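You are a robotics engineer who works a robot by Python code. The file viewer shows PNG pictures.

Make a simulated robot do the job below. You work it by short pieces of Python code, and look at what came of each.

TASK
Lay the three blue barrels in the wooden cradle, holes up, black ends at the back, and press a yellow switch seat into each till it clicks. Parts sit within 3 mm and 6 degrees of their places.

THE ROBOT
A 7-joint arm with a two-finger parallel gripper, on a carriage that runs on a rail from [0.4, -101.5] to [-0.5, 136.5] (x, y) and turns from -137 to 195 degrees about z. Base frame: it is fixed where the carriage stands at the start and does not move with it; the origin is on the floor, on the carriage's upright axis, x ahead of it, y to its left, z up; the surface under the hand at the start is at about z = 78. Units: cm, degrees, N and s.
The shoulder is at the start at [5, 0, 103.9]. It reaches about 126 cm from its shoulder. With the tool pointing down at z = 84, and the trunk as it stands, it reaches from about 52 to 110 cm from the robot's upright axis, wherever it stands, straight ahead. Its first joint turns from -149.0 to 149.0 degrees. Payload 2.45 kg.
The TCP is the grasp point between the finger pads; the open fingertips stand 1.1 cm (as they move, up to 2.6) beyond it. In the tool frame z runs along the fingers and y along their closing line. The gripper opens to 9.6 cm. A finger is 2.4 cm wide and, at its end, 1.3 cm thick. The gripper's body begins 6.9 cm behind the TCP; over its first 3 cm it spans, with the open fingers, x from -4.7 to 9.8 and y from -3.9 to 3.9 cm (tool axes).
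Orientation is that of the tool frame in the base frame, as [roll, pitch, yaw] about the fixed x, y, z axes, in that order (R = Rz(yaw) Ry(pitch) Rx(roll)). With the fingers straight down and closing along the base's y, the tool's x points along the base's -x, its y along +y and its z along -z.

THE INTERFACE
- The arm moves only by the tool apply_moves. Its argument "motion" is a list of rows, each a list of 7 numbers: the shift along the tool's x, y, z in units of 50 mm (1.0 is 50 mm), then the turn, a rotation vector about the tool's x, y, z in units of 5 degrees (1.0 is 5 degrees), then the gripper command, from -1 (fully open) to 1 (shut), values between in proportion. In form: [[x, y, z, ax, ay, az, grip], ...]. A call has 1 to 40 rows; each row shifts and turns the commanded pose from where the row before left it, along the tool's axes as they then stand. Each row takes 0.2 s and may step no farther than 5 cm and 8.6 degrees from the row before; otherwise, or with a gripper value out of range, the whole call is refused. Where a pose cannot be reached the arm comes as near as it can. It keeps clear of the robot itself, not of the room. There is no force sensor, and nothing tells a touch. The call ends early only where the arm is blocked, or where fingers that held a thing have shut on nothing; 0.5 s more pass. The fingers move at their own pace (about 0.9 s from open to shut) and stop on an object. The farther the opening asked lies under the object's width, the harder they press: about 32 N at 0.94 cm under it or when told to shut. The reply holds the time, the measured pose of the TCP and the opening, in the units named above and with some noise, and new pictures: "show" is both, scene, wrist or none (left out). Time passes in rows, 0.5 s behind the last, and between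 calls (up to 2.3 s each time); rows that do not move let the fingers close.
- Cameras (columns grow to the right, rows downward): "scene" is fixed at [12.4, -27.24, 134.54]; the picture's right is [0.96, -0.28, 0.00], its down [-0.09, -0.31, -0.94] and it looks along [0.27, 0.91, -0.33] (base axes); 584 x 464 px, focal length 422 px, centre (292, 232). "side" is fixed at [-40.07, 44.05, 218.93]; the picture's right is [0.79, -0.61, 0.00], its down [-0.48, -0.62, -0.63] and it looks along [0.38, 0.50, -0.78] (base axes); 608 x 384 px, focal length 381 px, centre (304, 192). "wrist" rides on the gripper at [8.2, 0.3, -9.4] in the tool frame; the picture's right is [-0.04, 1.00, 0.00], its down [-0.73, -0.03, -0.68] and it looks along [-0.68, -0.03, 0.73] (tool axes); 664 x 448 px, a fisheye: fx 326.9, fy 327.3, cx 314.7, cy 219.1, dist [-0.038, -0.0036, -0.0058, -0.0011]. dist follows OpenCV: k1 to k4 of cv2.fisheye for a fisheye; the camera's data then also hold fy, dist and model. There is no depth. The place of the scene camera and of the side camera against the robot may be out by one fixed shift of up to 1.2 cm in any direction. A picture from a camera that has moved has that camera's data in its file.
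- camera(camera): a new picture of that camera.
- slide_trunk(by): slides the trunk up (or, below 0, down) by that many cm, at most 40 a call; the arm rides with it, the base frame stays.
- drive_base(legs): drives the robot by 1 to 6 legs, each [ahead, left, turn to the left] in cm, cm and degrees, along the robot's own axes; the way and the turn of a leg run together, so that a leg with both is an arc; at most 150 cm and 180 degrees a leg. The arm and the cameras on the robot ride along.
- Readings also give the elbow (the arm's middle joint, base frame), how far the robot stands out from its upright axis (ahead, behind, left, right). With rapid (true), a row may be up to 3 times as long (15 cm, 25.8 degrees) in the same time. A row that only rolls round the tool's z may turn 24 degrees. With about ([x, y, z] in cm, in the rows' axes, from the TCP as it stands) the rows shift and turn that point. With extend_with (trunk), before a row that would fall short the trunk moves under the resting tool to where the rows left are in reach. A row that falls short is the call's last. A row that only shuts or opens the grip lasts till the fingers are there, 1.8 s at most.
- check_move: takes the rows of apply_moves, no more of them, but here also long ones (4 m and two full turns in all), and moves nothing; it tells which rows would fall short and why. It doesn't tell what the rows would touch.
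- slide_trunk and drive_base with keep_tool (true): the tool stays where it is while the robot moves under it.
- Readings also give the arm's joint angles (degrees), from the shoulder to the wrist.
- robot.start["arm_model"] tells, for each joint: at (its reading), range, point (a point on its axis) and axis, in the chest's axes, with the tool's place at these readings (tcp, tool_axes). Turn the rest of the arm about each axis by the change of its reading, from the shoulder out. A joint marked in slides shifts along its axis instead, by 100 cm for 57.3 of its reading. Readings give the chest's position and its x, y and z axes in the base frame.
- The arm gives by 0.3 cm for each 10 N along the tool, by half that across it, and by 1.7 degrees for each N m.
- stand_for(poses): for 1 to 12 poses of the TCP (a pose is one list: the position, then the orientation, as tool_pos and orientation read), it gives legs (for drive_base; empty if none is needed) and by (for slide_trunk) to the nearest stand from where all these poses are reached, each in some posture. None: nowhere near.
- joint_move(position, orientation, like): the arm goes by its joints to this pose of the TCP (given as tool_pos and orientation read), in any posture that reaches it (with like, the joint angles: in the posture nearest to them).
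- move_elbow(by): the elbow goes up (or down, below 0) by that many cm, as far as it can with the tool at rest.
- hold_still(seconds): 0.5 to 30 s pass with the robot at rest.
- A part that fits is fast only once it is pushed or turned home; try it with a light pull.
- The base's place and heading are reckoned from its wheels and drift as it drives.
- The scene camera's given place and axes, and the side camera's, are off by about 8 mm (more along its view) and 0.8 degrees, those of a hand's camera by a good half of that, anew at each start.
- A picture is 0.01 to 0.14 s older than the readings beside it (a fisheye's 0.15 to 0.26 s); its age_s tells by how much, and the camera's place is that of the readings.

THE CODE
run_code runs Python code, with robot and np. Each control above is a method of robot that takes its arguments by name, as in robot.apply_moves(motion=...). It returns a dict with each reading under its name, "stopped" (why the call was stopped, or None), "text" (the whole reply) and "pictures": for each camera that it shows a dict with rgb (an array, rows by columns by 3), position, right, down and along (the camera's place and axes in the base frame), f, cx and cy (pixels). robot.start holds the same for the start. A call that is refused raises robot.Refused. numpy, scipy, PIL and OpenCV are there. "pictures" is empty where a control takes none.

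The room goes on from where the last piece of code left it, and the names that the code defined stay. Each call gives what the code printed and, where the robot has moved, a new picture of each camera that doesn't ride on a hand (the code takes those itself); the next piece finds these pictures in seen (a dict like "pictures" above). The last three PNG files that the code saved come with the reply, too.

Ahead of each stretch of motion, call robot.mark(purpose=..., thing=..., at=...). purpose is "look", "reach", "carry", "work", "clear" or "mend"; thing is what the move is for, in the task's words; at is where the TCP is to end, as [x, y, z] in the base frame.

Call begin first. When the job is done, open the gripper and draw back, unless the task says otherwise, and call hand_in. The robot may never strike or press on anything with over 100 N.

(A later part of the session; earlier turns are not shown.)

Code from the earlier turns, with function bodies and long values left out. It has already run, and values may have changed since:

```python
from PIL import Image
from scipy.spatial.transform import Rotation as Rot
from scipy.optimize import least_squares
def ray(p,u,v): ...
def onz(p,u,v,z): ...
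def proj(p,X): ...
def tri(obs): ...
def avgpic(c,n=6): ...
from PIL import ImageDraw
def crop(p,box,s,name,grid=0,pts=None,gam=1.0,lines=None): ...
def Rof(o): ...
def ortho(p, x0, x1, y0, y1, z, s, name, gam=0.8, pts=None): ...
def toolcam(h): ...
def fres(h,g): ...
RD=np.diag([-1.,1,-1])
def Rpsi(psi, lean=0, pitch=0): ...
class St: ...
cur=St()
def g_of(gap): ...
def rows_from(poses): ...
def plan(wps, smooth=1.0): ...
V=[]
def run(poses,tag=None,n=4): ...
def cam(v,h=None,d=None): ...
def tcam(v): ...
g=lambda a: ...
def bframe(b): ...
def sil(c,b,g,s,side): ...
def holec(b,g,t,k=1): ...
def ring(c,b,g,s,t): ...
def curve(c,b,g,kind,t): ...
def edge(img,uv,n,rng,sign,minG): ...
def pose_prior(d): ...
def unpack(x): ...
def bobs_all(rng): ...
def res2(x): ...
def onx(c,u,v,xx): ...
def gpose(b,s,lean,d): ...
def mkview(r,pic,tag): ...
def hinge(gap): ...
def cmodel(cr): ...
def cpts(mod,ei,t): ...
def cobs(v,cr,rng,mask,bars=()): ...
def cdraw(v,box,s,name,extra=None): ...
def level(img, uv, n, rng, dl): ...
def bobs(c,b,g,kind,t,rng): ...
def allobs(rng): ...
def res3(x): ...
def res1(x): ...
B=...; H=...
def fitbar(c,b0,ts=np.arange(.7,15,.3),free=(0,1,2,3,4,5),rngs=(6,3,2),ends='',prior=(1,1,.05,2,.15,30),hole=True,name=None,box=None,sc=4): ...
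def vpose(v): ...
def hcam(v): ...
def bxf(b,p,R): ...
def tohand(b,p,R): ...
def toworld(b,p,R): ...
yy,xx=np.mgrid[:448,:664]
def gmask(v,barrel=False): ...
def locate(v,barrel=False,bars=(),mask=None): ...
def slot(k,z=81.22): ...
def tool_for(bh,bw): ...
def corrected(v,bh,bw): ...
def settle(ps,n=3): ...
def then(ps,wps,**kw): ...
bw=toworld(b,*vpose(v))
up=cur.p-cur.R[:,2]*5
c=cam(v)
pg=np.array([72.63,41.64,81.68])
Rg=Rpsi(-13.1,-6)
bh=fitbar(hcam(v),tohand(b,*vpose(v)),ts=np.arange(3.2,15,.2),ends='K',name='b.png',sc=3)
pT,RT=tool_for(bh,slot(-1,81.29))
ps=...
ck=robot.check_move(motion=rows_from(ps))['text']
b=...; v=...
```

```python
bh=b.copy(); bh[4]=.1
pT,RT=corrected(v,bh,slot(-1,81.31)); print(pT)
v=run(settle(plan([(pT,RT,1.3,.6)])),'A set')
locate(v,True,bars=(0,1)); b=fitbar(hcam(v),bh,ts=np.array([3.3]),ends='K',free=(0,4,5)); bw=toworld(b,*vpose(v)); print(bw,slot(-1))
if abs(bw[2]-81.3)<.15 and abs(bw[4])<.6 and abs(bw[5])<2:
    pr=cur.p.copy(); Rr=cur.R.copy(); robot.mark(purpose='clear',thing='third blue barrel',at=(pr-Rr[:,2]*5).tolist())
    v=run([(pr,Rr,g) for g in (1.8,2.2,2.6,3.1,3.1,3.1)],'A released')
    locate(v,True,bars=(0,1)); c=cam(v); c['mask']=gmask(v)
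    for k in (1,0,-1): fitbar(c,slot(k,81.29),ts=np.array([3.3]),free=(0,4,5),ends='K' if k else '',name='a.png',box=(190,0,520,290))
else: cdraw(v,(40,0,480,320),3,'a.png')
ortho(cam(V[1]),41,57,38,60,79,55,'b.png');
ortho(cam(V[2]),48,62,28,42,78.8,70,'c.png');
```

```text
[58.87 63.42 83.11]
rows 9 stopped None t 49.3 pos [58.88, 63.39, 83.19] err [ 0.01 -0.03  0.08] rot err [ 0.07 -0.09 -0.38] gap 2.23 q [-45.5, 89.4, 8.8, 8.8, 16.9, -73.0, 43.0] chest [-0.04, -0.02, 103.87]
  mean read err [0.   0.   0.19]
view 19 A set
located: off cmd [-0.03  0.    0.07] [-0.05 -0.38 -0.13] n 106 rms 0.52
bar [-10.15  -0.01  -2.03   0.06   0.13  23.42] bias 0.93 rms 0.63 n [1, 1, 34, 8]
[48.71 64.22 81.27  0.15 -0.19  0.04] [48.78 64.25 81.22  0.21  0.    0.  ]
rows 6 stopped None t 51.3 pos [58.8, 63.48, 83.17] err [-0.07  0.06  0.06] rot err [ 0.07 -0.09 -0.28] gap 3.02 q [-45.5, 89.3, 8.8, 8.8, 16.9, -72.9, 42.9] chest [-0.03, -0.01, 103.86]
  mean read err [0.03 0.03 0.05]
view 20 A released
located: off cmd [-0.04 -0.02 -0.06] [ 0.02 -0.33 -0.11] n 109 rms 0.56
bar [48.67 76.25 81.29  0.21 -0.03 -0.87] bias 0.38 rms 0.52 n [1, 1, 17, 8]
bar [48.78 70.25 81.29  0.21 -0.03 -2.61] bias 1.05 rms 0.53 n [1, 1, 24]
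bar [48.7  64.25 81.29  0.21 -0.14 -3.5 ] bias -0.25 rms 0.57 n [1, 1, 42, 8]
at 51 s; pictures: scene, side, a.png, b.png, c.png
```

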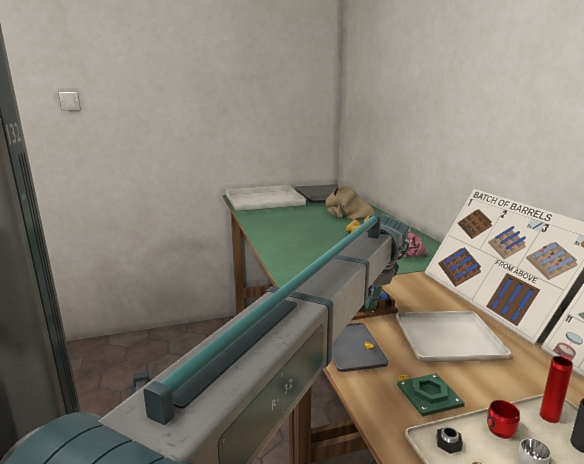

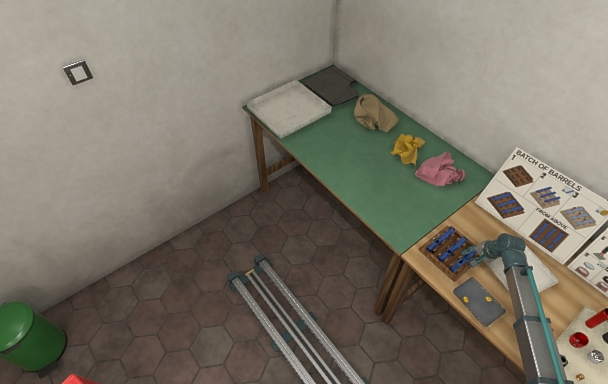

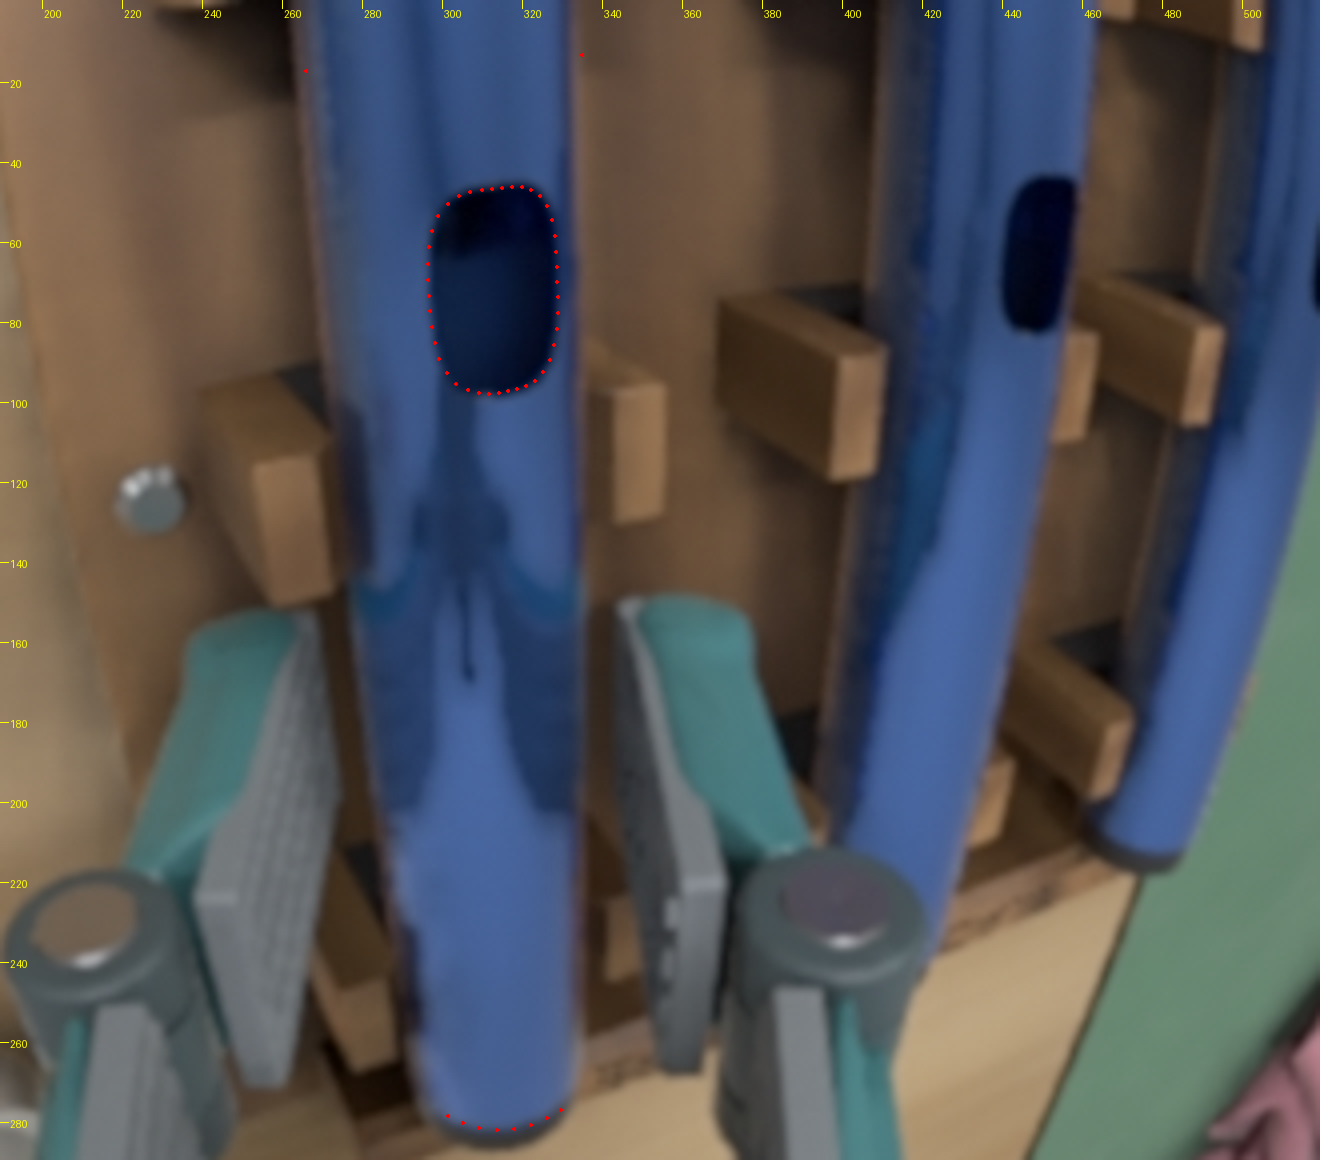

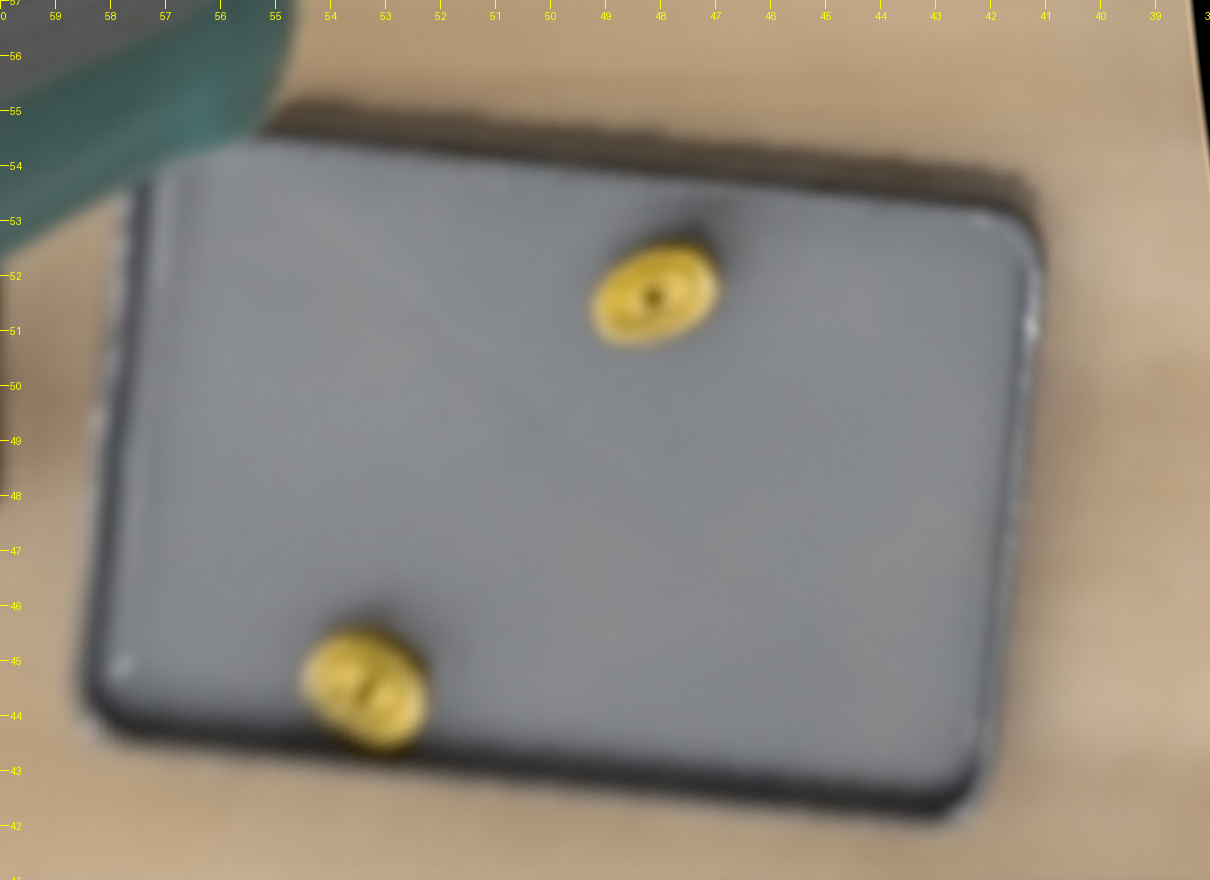

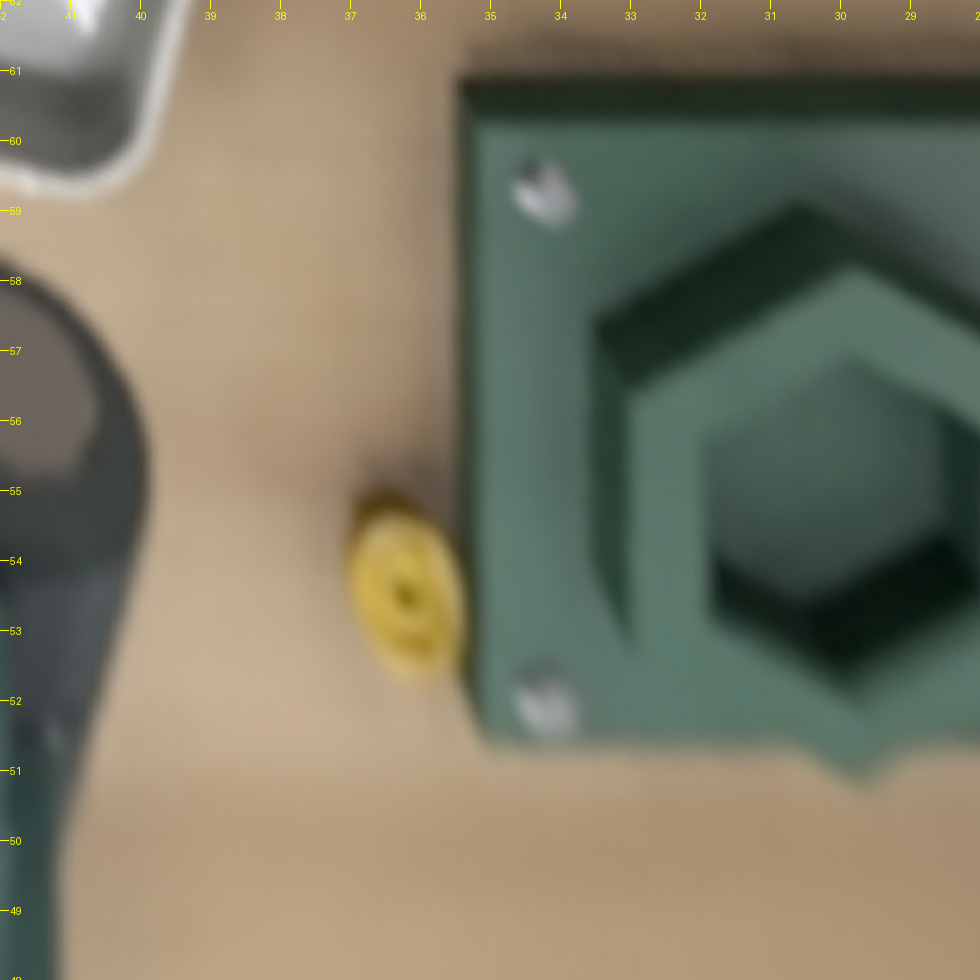

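```python
robot.mark(purpose='reach',thing='first yellow switch seat',at=[51.57,48.1,81.2])
up=cur.p-cur.R[:,2]*5.2; Rs=Rpsi(-66)
ps=settle(plan([(up,cur.R,3.1,1.5),((51.57,48.1,86.5),Rs,3.1,3.5),((51.57,48.1,83.3),Rs,3.1,2)]))
print(robot.check_move(motion=rows_from(ps))['text'])
v=run(ps,'S1 near',n=8)
crop(v.rgb,(0,0,664,448),2,'a.png',grid=20,gam=.8)
crop(v.rgb,(255,105,355,205),10,'b.png',grid=10,gam=.8)
```

```text
every row is in reach
rows 19 stopped None t 55.2 pos [51.56, 48.13, 83.2] err [-0.01  0.03 -0.1 ] rot err [0.09 0.04 0.2 ] gap 3.02 q [-45.9, 90.8, 6.0, 6.0, 0.2, -90.7, 111.8] chest [-0.03, -0.01, 103.86]
  mean read err [ 0.08  0.02 -0.1 ]
view 21 S1 near
at 55 s; pictures: scene, side, a.png, b.png
```

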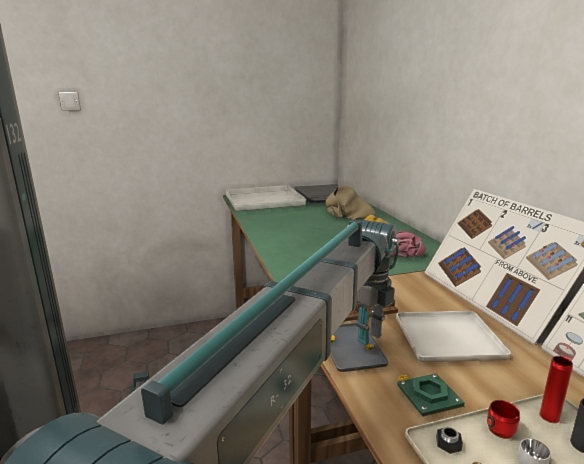

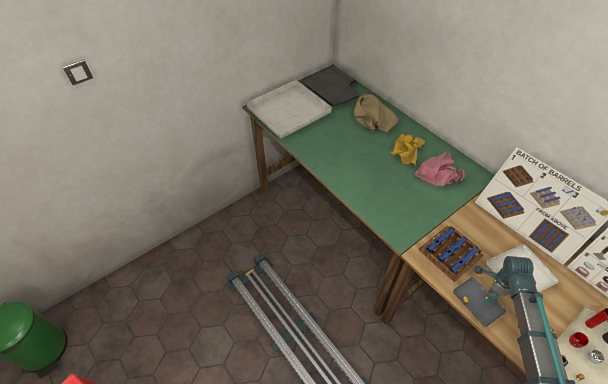

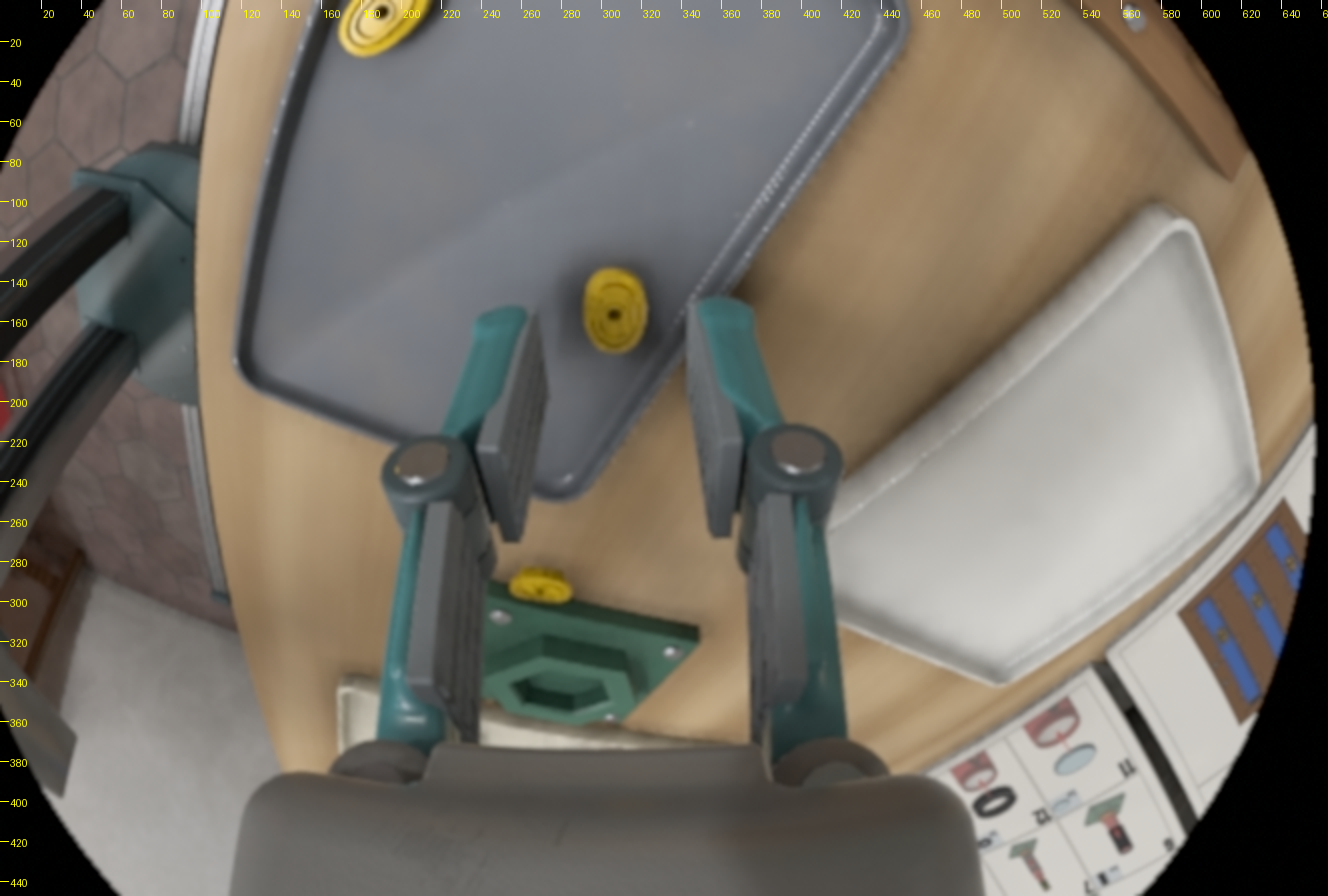

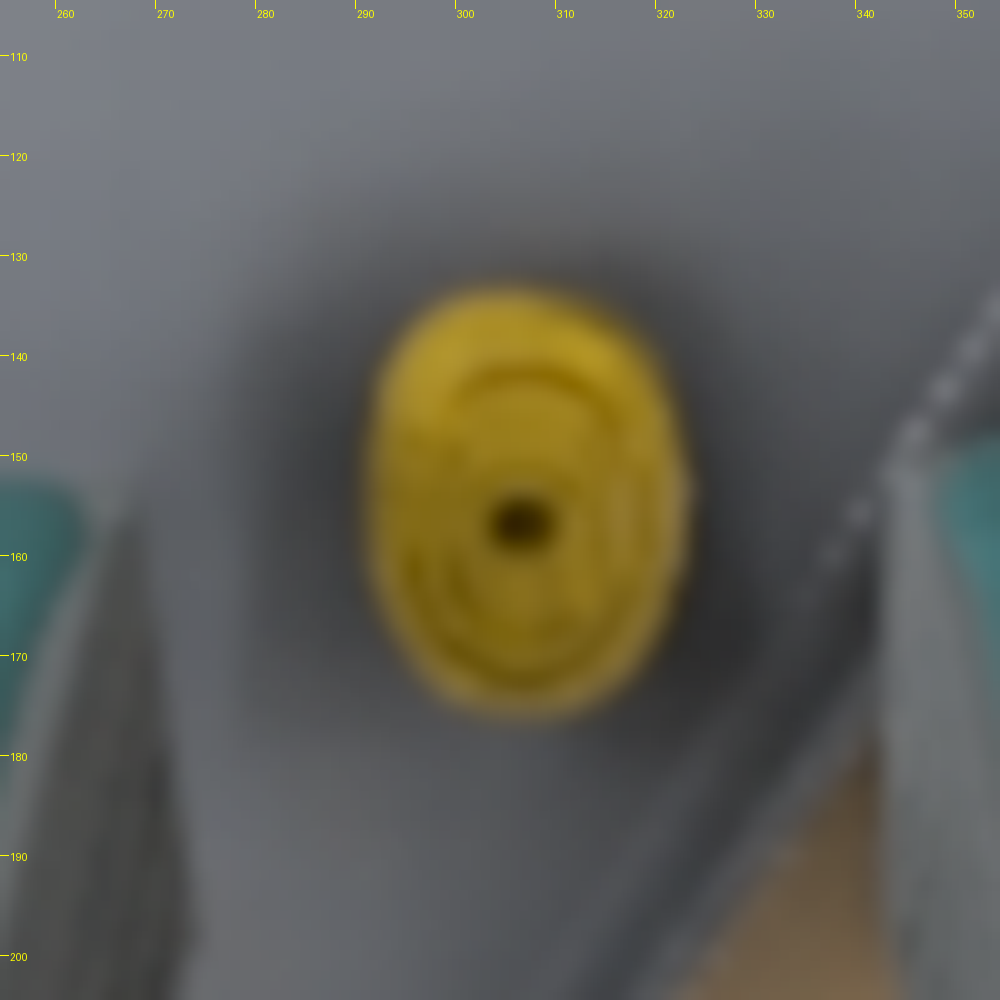

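```python
def mont(items,name,s=10,gam=.8):
    ims=[]
    for it in items:
        crop(it[0],it[1],s,'tmp.jpg',grid=10,gam=gam,pts=it[2] if len(it)>2 else None); ims.append(Image.open('tmp.jpg').copy())
    W=sum(i.width for i in ims); Hh=max(i.height for i in ims); o=Image.new('RGB',(W,Hh)); x_=0
    for i in ims: o.paste(i,(x_,0)); x_+=i.width
    o.save(name)
mont([(v.rgb,(243,268,298,318)),(v.rgb,(160,0,225,45))],'a.png',12)
ortho(cam(v),41,57,38,60,78.7,55,'b.png')
mont([(V[5].rgb,(515,0,560,40)),(V[6].rgb,(50,22,95,67)),(V[3].rgb,(440,250,500,310)),(V[4].rgb,(440,270,500,330))],'c.png',7)
print(tri([(cam(V[1]),460.1,100.3),(cam(V[2]),355.4,275.2),(cam(v),306.6,157)]))
print(tri([(cam(V[1]),506.9,146.5),(cam(V[2]),323.2,317.4),(cam(v),190.3,5.8)]))
print(tri([(cam(V[2]),467.7,234.8),(cam(v),269.3,295.3)]))
print(tri([(cam(V[2]),489.5,184.7),(cam(v),336,325.5)]),tri([(cam(V[2]),484,241),(cam(v),249.7,308.5)]))
```

```text
(array([51.61, 48.06, 79.07]), [0.04, 0.02, 0.06])
(array([44.47, 53.34, 79.  ]), [0.01, 0.06, 0.05])
(array([53.28, 36.09, 78.66]), [0.08, 0.08])
(array([59.44, 34.33, 79.02]), [0.05, 0.05]) (array([52.23, 34.34, 79.11]), [0.07, 0.07])
at 55 s; pictures: a.png, b.png, c.png
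```

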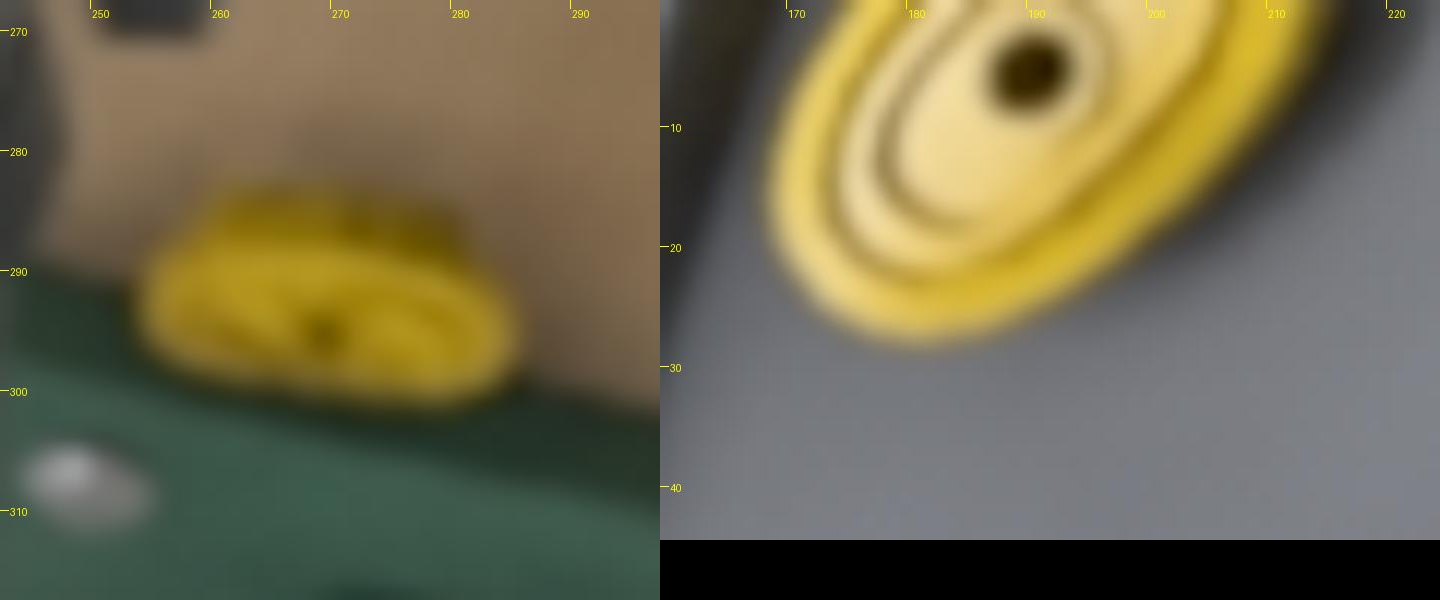

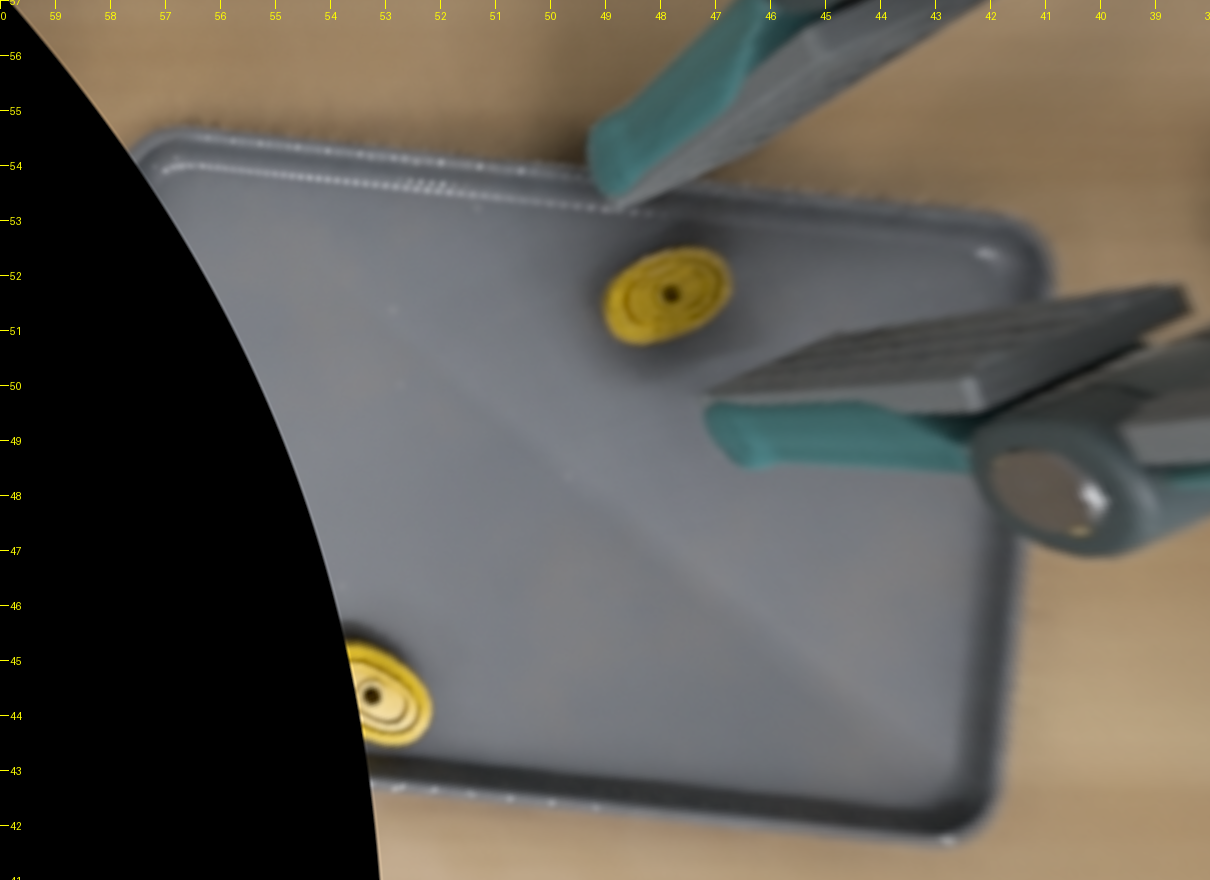

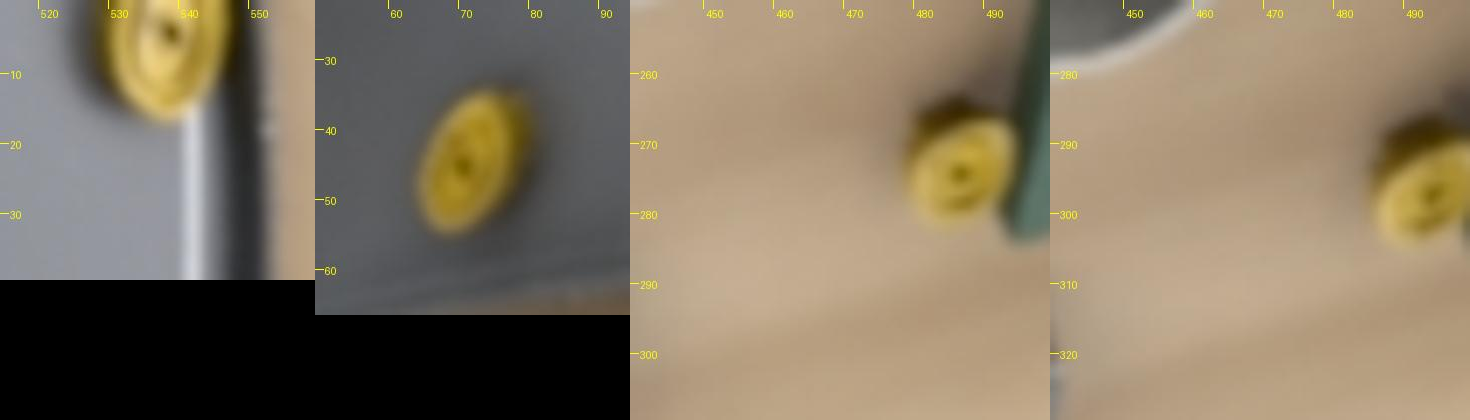

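```python
def sring(a,b,n,z,N=72):
    t=np.arange(N)*2*np.pi/N; r=(np.abs(np.cos(t))**n+np.abs(np.sin(t))**n)**(-1/n)
    return np.stack([a*r*np.cos(t),b*r*np.sin(t),np.full(N,z)],1)
SG=np.array([1.15,.8,2.5,.22,.8,.48,.7]) # flange a,b,n,thickness; stem a,b; height
def spts(sp,g=None,parts=(0,1,2)):
    g=SG if g is None else g; o,M=bframe(sp)
    R_=[sring(g[0]-.04,g[1]-.04,g[2],0),sring(g[0],g[1],g[2],-g[3]),sring(g[4],g[5],3,-g[6])]
    return o+np.concatenate([R_[i] for i in parts])@M.T
ang=np.arange(36)*np.pi/18; DIRS=np.c_[np.cos(ang),np.sin(ang)]
def sobs(c,sp,rng,g=None):
    uv=proj(c,spts(sp,g)); j=np.argmax(uv@DIRS.T,0); rgb=c['rgb']
    m,ok=edge((rgb[...,0]+rgb[...,1])/2-rgb[...,2],uv[j],DIRS,rng,-1,4)
    if c.get('mask') is not None: ok&=~c['mask'][np.clip(np.round(m[:,1]).astype(int),0,447),np.clip(np.round(m[:,0]).astype(int),0,663)]
    return DIRS[ok],m[ok],np.where(j[ok]>=144,.3,1.)
def sdot(c,sp):
    u,v_=proj(c,np.array(sp[:3]))[0]; r=327*.3/np.linalg.norm(c['position']-sp[:3])
    if not(4<u<659 and 4<v_<440): return None
    I=c['rgb'][...,:2].mean(2)
    for it in range(4):
        w=np.hypot(xx-u,yy-v_)<r; d=np.clip(np.median(I[w])*.6+I[w].min()*.4-I[w],0,None); u,v_=(d*xx[w]).sum()/d.sum(),(d*yy[w]).sum()/d.sum()
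    return np.array([u,v_])
SP={1:np.array([51.61,48.06,79.06,-66,0,0]),2:np.array([44.47,53.34,79.06,62,0,0]),3:np.array([53.3,36.1,78.68,15,0,0])}
sv={1:[1,2,6,21],2:[1,2,5,21],3:[2,3,21]}
SO=None
def rs(y):
    g=y[:7]; r=[(g-SG0)/[.1,.1,.5,.1,.03,.03,.05]]
    for q,(k,i,dr,m,w,dot) in enumerate(SO):
        sp=np.r_[y[8+4*(k-1):12+4*(k-1)],0,0]; c=cam(V[i]); sh=y[20+2*q:22+2*q]
        r.append((((proj(c,spts(sp,g))+sh)@dr.T).max(0)+y[7]-(m*dr).sum(1))*w/.5); r.append(sh/.7)
        if dot is not None: r.append((proj(c,sp[:3])[0]+sh-dot)/.5)
    return np.concatenate(r)
SG0=SG.copy(); y=np.r_[SG,0,SP[1][:4],SP[2][:4],SP[3][:4],np.zeros(22)]
for rng in (3,2):
    SO=[(k,i,*sobs(cam(V[i]),SP[k],rng),sdot(cam(V[i]),SP[k])) for k in sv for i in sv[k]]
    s=least_squares(rs,y,loss='soft_l1'); y=s.x; SG=y[:7]
    for k in SP: SP[k][:4]=y[8+4*(k-1):12+4*(k-1)]
print(SG,y[7],SP,y[20:].reshape(-1,2),np.sqrt(np.mean(s.fun**2)),np.sqrt(np.diag(np.linalg.inv(s.jac.T@s.jac)))[:20],sep='\n')
its=[]
for k,i in [(1,21),(3,21),(2,2)]:
    uv=proj(cam(V[i]),spts(SP[k])[::3]); u,v_=uv.mean(0).astype(int); its.append((V[i].rgb,(u-22,v_-28,u+22,v_+28),uv))
mont(its,'a.png',11)
# rim profiles across the tray's long sides
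import matplotlib; matplotlib.use('Agg')
```

```text
[1.15 0.76 2.24 0.13 0.79 0.47 0.66]
-0.26248636330443514
{1: array([ 51.58,  48.06,  79.1 , -67.23,   0.  ,   0.  ]), 2: array([44.48, 53.33, 79.12, 58.07,  0.  ,  0.  ]), 3: array([53.27, 36.09, 78.71, 15.2 ,  0.  ,  0.  ])}
[[-0.39  0.18]
 [-0.34 -0.13]
 [ 0.44 -0.05]
 [-0.27  0.36]
 [ 0.09  0.08]
 [-0.28 -0.13]
 [-0.03  0.35]
 [ 0.01  0.31]
 [-0.11 -0.1 ]
 [-0.44 -0.09]
 [-0.21  0.37]]
0.8981378979403695
[0.01 0.01 0.07 0.02 0.03 0.03 0.04 0.11 0.03 0.04 0.05 0.77 0.04 0.03
 0.07 1.42 0.05 0.05 0.05 1.64]
Traceback (most recent call last):
  File "code34", line 44, in <module>
    import matplotlib; matplotlib.use('Agg')
    ^^^^^^^^^^^^^^^^^
ModuleNotFoundError: No module named 'matplotlib'
at 55 s; pictures: a.png
```

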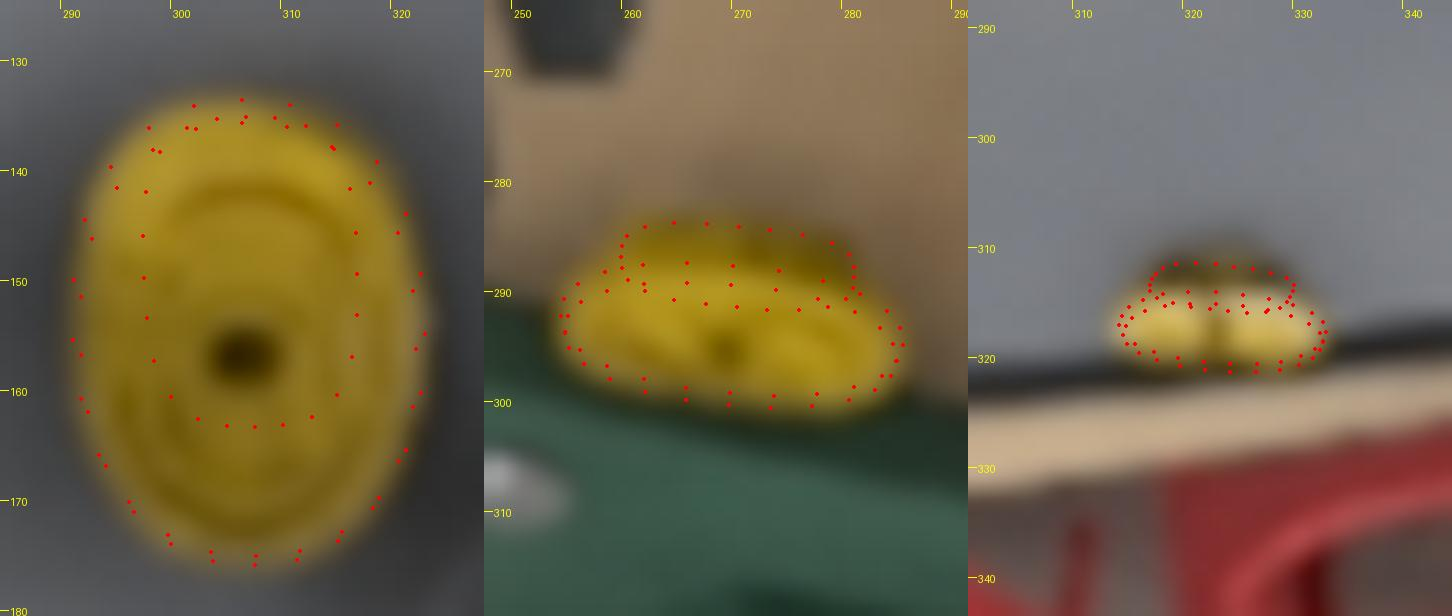

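```python
def orthos(idx,x0,x1,y0,y1,z,s,name,pts=None,cols=3,gam=.8):
    ims=[]
    for i in idx:
        ortho(cam(V[i]),x0,x1,y0,y1,z,s,'tmp.bmp',pts=pts,gam=gam); im=Image.open('tmp.bmp').copy(); ImageDraw.Draw(im).text((40,30),'V%d %s'%(i,np.round(cam(V[i])['position'],1)),fill=(255,0,0)); ims.append(im)
    w,h=ims[0].size; o=Image.new('RGB',(w*cols,h*((len(ims)+cols-1)//cols)))
    for j,im in enumerate(ims): o.paste(im,(w*(j%cols),h*(j//cols)))
    o.save(name)
orthos([1,4,5,7,20,21],51,56.5,53.5,59,78.85,80,'a.png')
orthos([1,4,5,21],41.5,47,50.5,58.8,78.85,80,'b.png',cols=2)
```

```text
at 55 s; pictures: a.png, b.png
```

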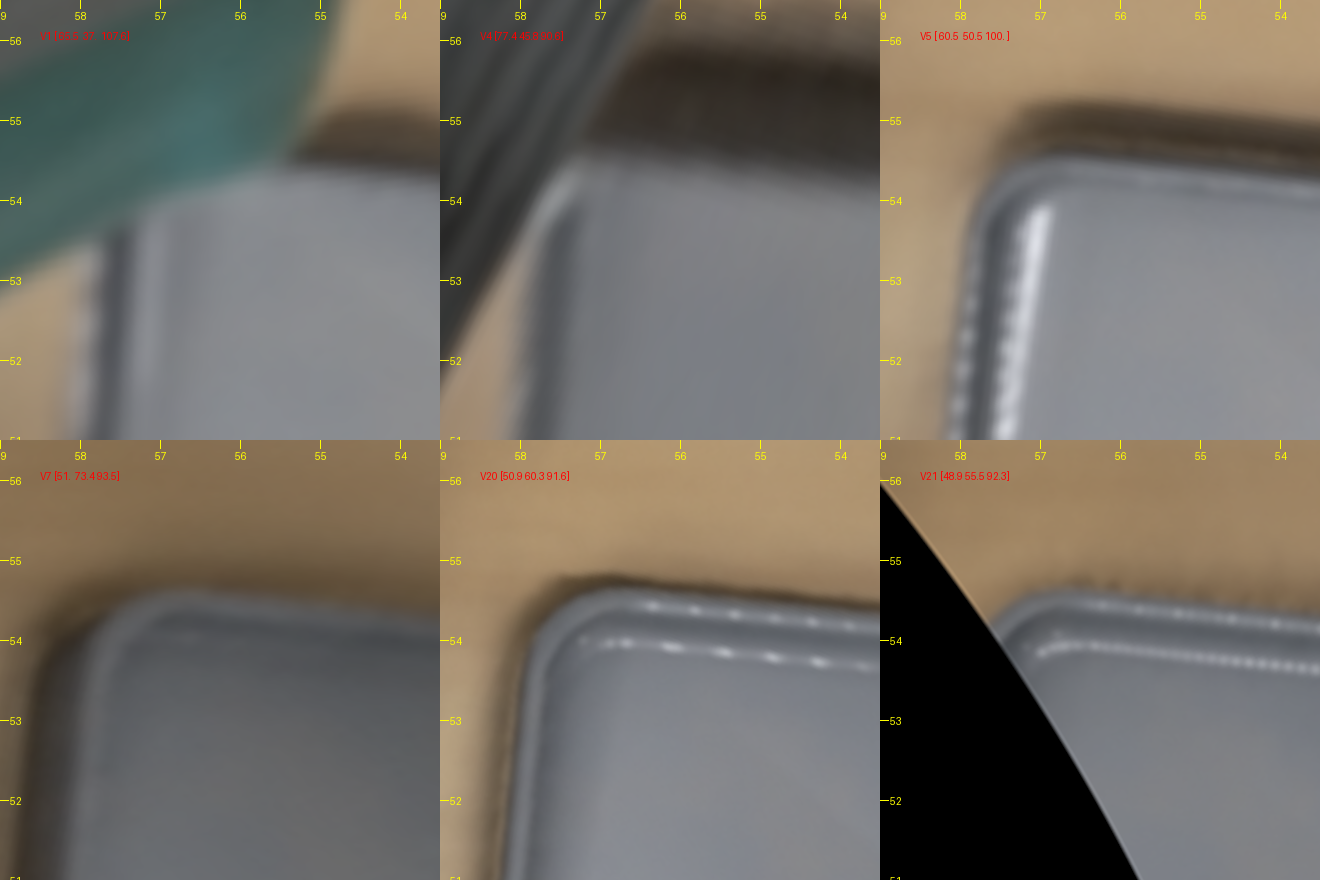

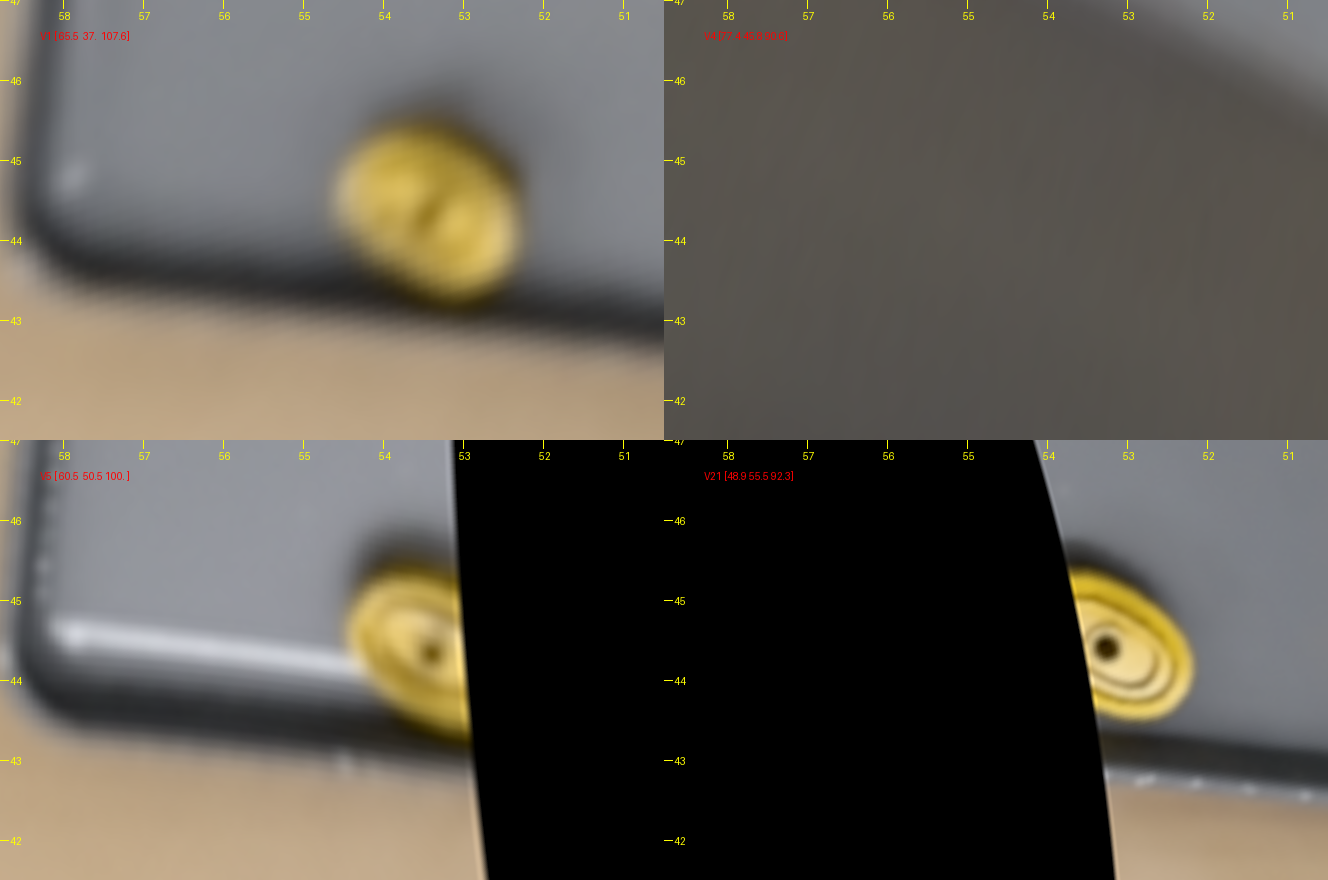

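```python
c=toolcam(H)
pts=lambda g:proj(c,np.array([[a,sg*g/2,z] for a in (-1.2,-1.0,0,1.0,1.2) for sg in (-1,1) for z in (2.6,-1.7)]))
mont([(V[3].rgb,(228,143,283,278),pts(V[3].gap)),(V[3].rgb,(335,140,390,275),pts(V[3].gap))],'a.png',9,gam=.8)
mont([(V[11].rgb,(228,143,283,278),pts(V[11].gap)),(V[11].rgb,(335,140,390,275),pts(V[11].gap))],'b.png',9,gam=1)
C2=avgpic('scene'); crop(C2,(335,295,405,365),13,'c.png',grid=10,gam=.7)
```

```text
at 55 s; pictures: a.png, b.png, c.png
```

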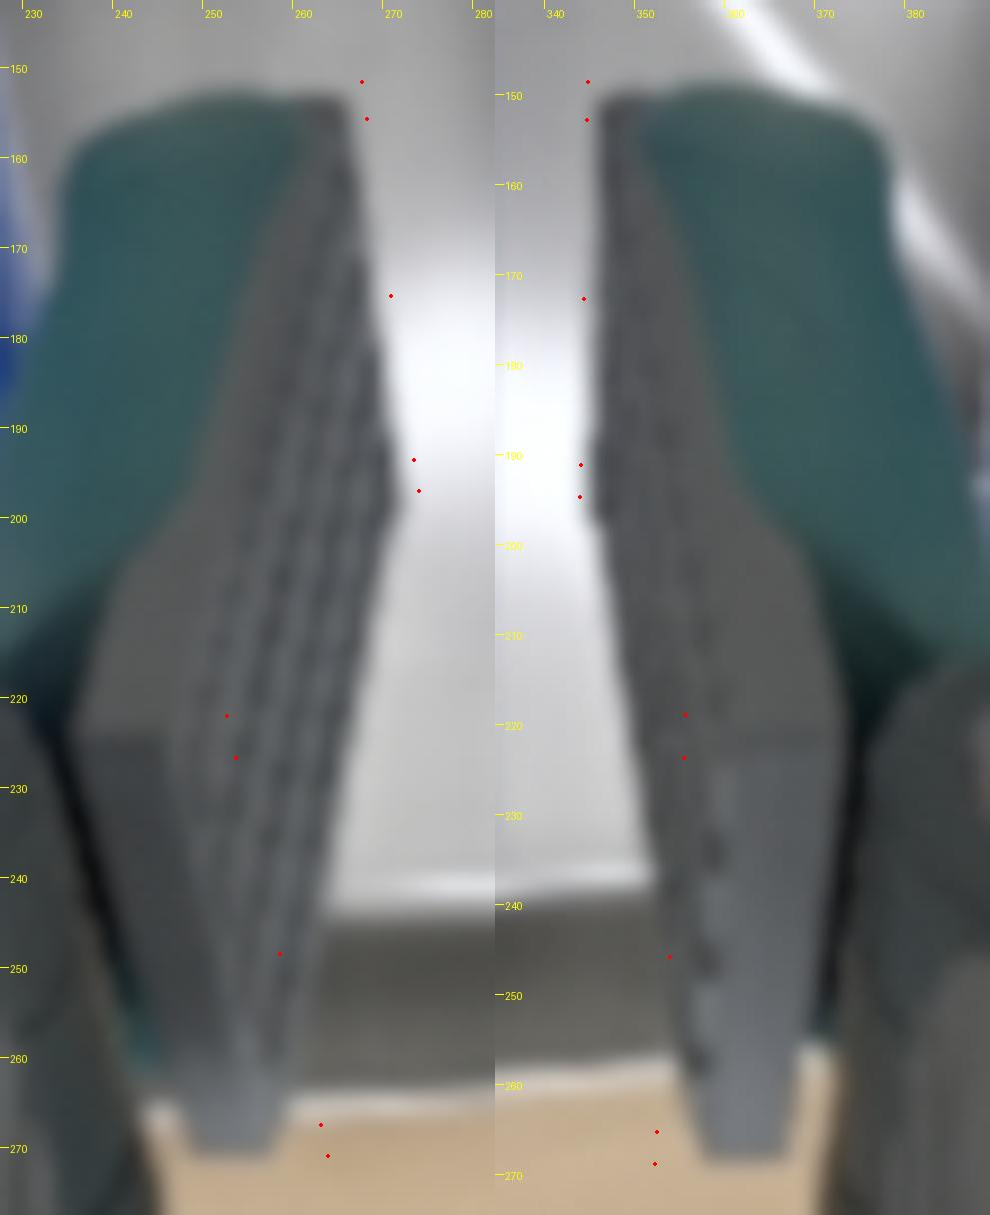

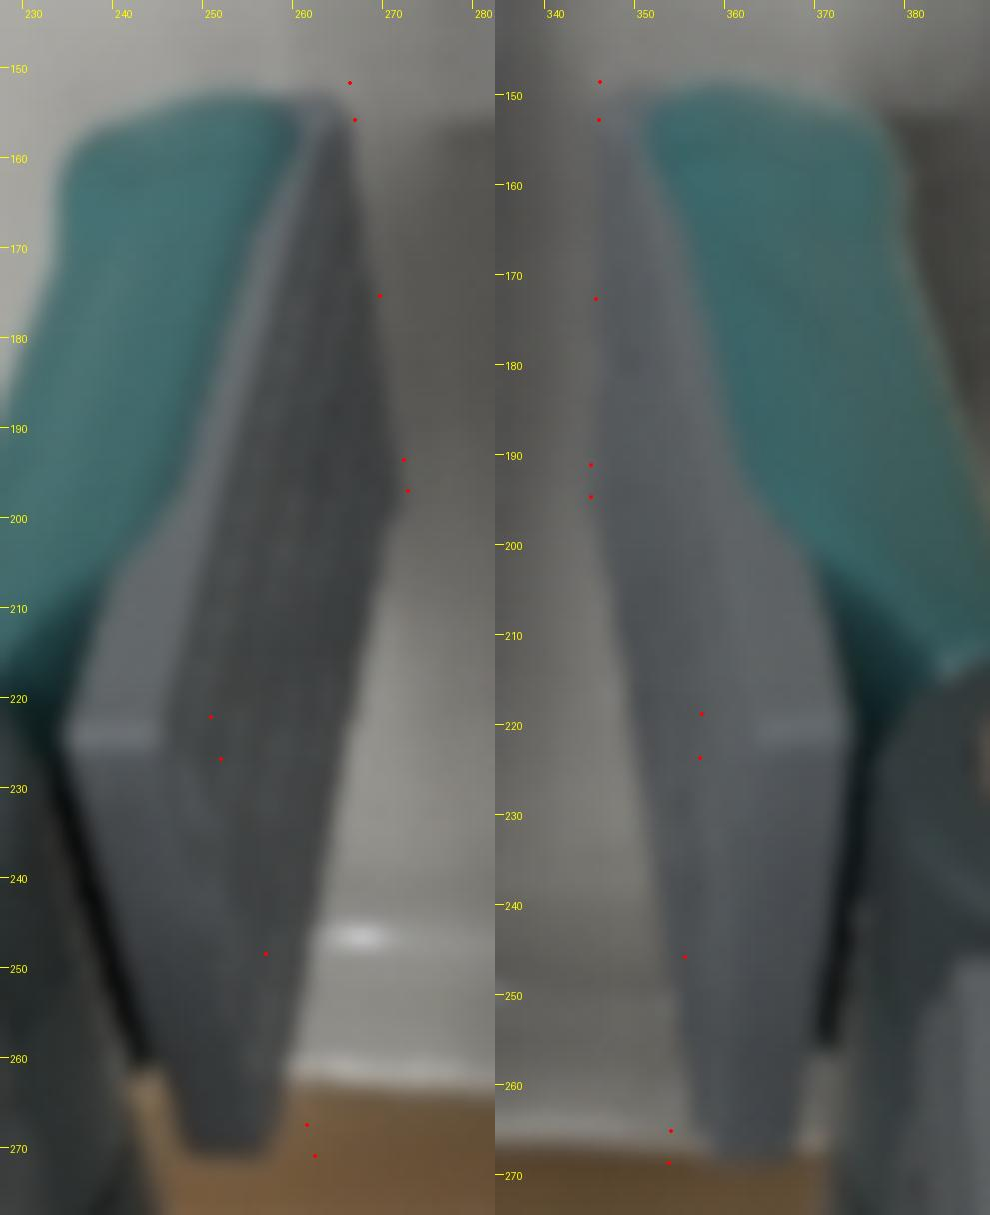

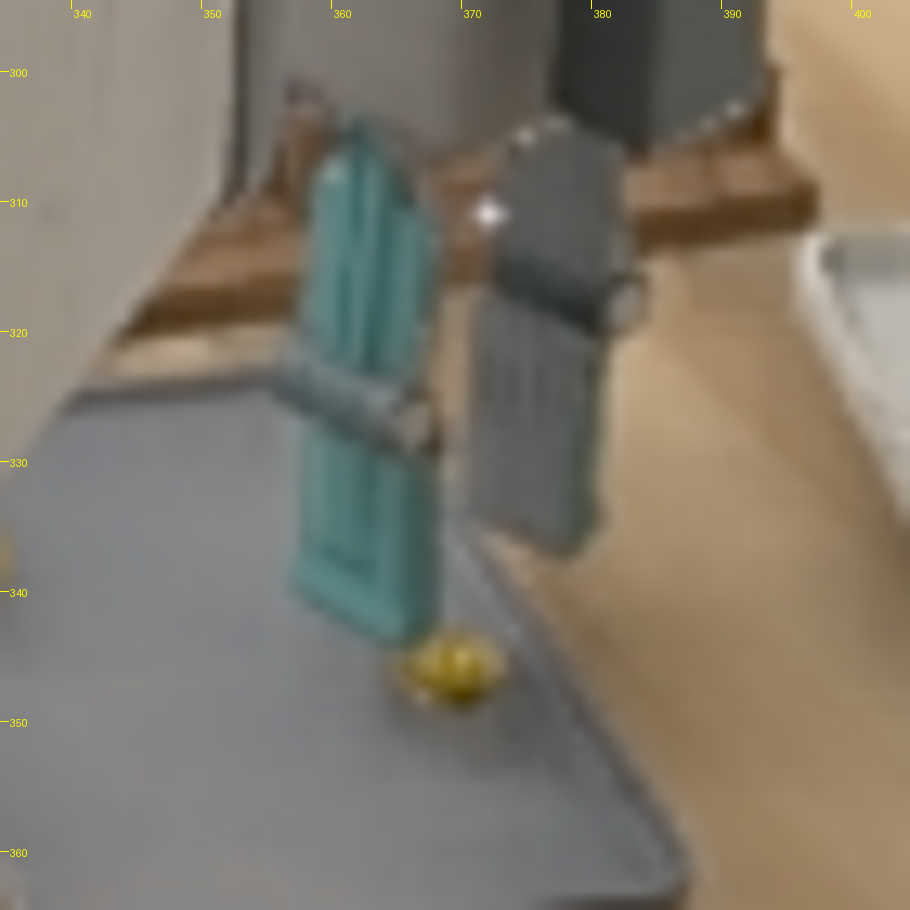

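```python
TIPS=2.53
def fitseat(c,sp0,free=(0,1,3),prior=(.5,.5,.05,10,2,2),rngs=(5,3,2),dot=True):
    sp=np.array(sp0,float); sp0=sp.copy(); free=list(free)
    for rng in rngs:
        dr,m,w=sobs(c,sp,rng); d=sdot(c,sp) if dot else None
        def f(y):
            q=sp.copy(); q[free]=y
            r=[((proj(c,spts(q))@dr.T).max(0)-.26-(m*dr).sum(1))*w/.5,(q-sp0)/np.array(prior)]
            if d is not None: r.append((proj(c,q[:3])[0]-d)/.5)
            return np.concatenate(r)
        s=least_squares(f,sp[free],loss='soft_l1'); sp[free]=s.x
    print('seat',sp,'rms %.2f'%np.sqrt(np.mean(s.fun**2)),'n',len(m),'dot',d,None if d is None else s.fun[-2:]/2)
    return sp
def sdraw(c,sp,name,extra=None,box=(235,110,380,225),s=8):
    uv=proj(c,spts(sp,parts=(0,))[::3])
    if extra is not None: uv=np.r_[uv,proj(c,extra)]
    crop(c['rgb'],box,s,name,pts=uv,grid=10,gam=.8)
def foot(p,R,gap,z):
    Q=[]
    for sg in (-1,1):
        for t in np.linspace(0,1,9):
            Q+=[(-1.2+2.4*t,sg*gap/2),(-1.2+2.4*t,sg*(gap/2+1.3)),(-1.2,sg*(gap/2+1.3*t)),(1.2,sg*(gap/2+1.3*t))]
    X_=p+np.c_[np.array(Q),np.zeros(len(Q))]@R.T; X_[:,2]=z; return X_
Rg=Rpsi(16.8); pg=SP[1][:3]+Rg[:,0]*.45; pg[2]=SP[1][2]-.4+TIPS+.08; print(pg)
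robot.mark(purpose='reach',thing='first yellow switch seat',at=pg.tolist())
v=run(settle(plan([(pg+[0,0,.9],Rg,2.7,1.5)])),'S1 near2',n=8)
sp=fitseat(cam(v),SP[1]); print(SP[1])
sdraw(cam(v),sp,'a.png',foot(v.p,v.R,v.gap,78.87))
orthos([21],48,56,44,52,78.87,100,'b.png',pts=foot(pg,Rg,2.7,78.87),cols=1)
crop(v.rgb,(0,0,664,448),2,'c.png',grid=20,gam=.8)
```

```text
[51.15 47.93 81.31]
rows 16 stopped None t 58.5 pos [51.16, 47.99, 82.14] err [ 0.01  0.06 -0.07] rot err [0.07 0.12 0.1 ] gap 2.78 q [-46.0, 89.9, 5.9, 5.9, 0.2, -90.0, 29.2] chest [-0.03, -0.01, 103.86]
  mean read err [ 0.05  0.04 -0.04]
view 22 S1 near2
seat [ 51.61  48.13  79.1  -68.07   0.     0.  ] rms 0.76 n 36 dot [309.4  176.57] [-0.31  0.21]
[ 51.58  48.06  79.1  -67.23   0.     0.  ]
at 59 s; pictures: scene, side, a.png, b.png, c.png
```

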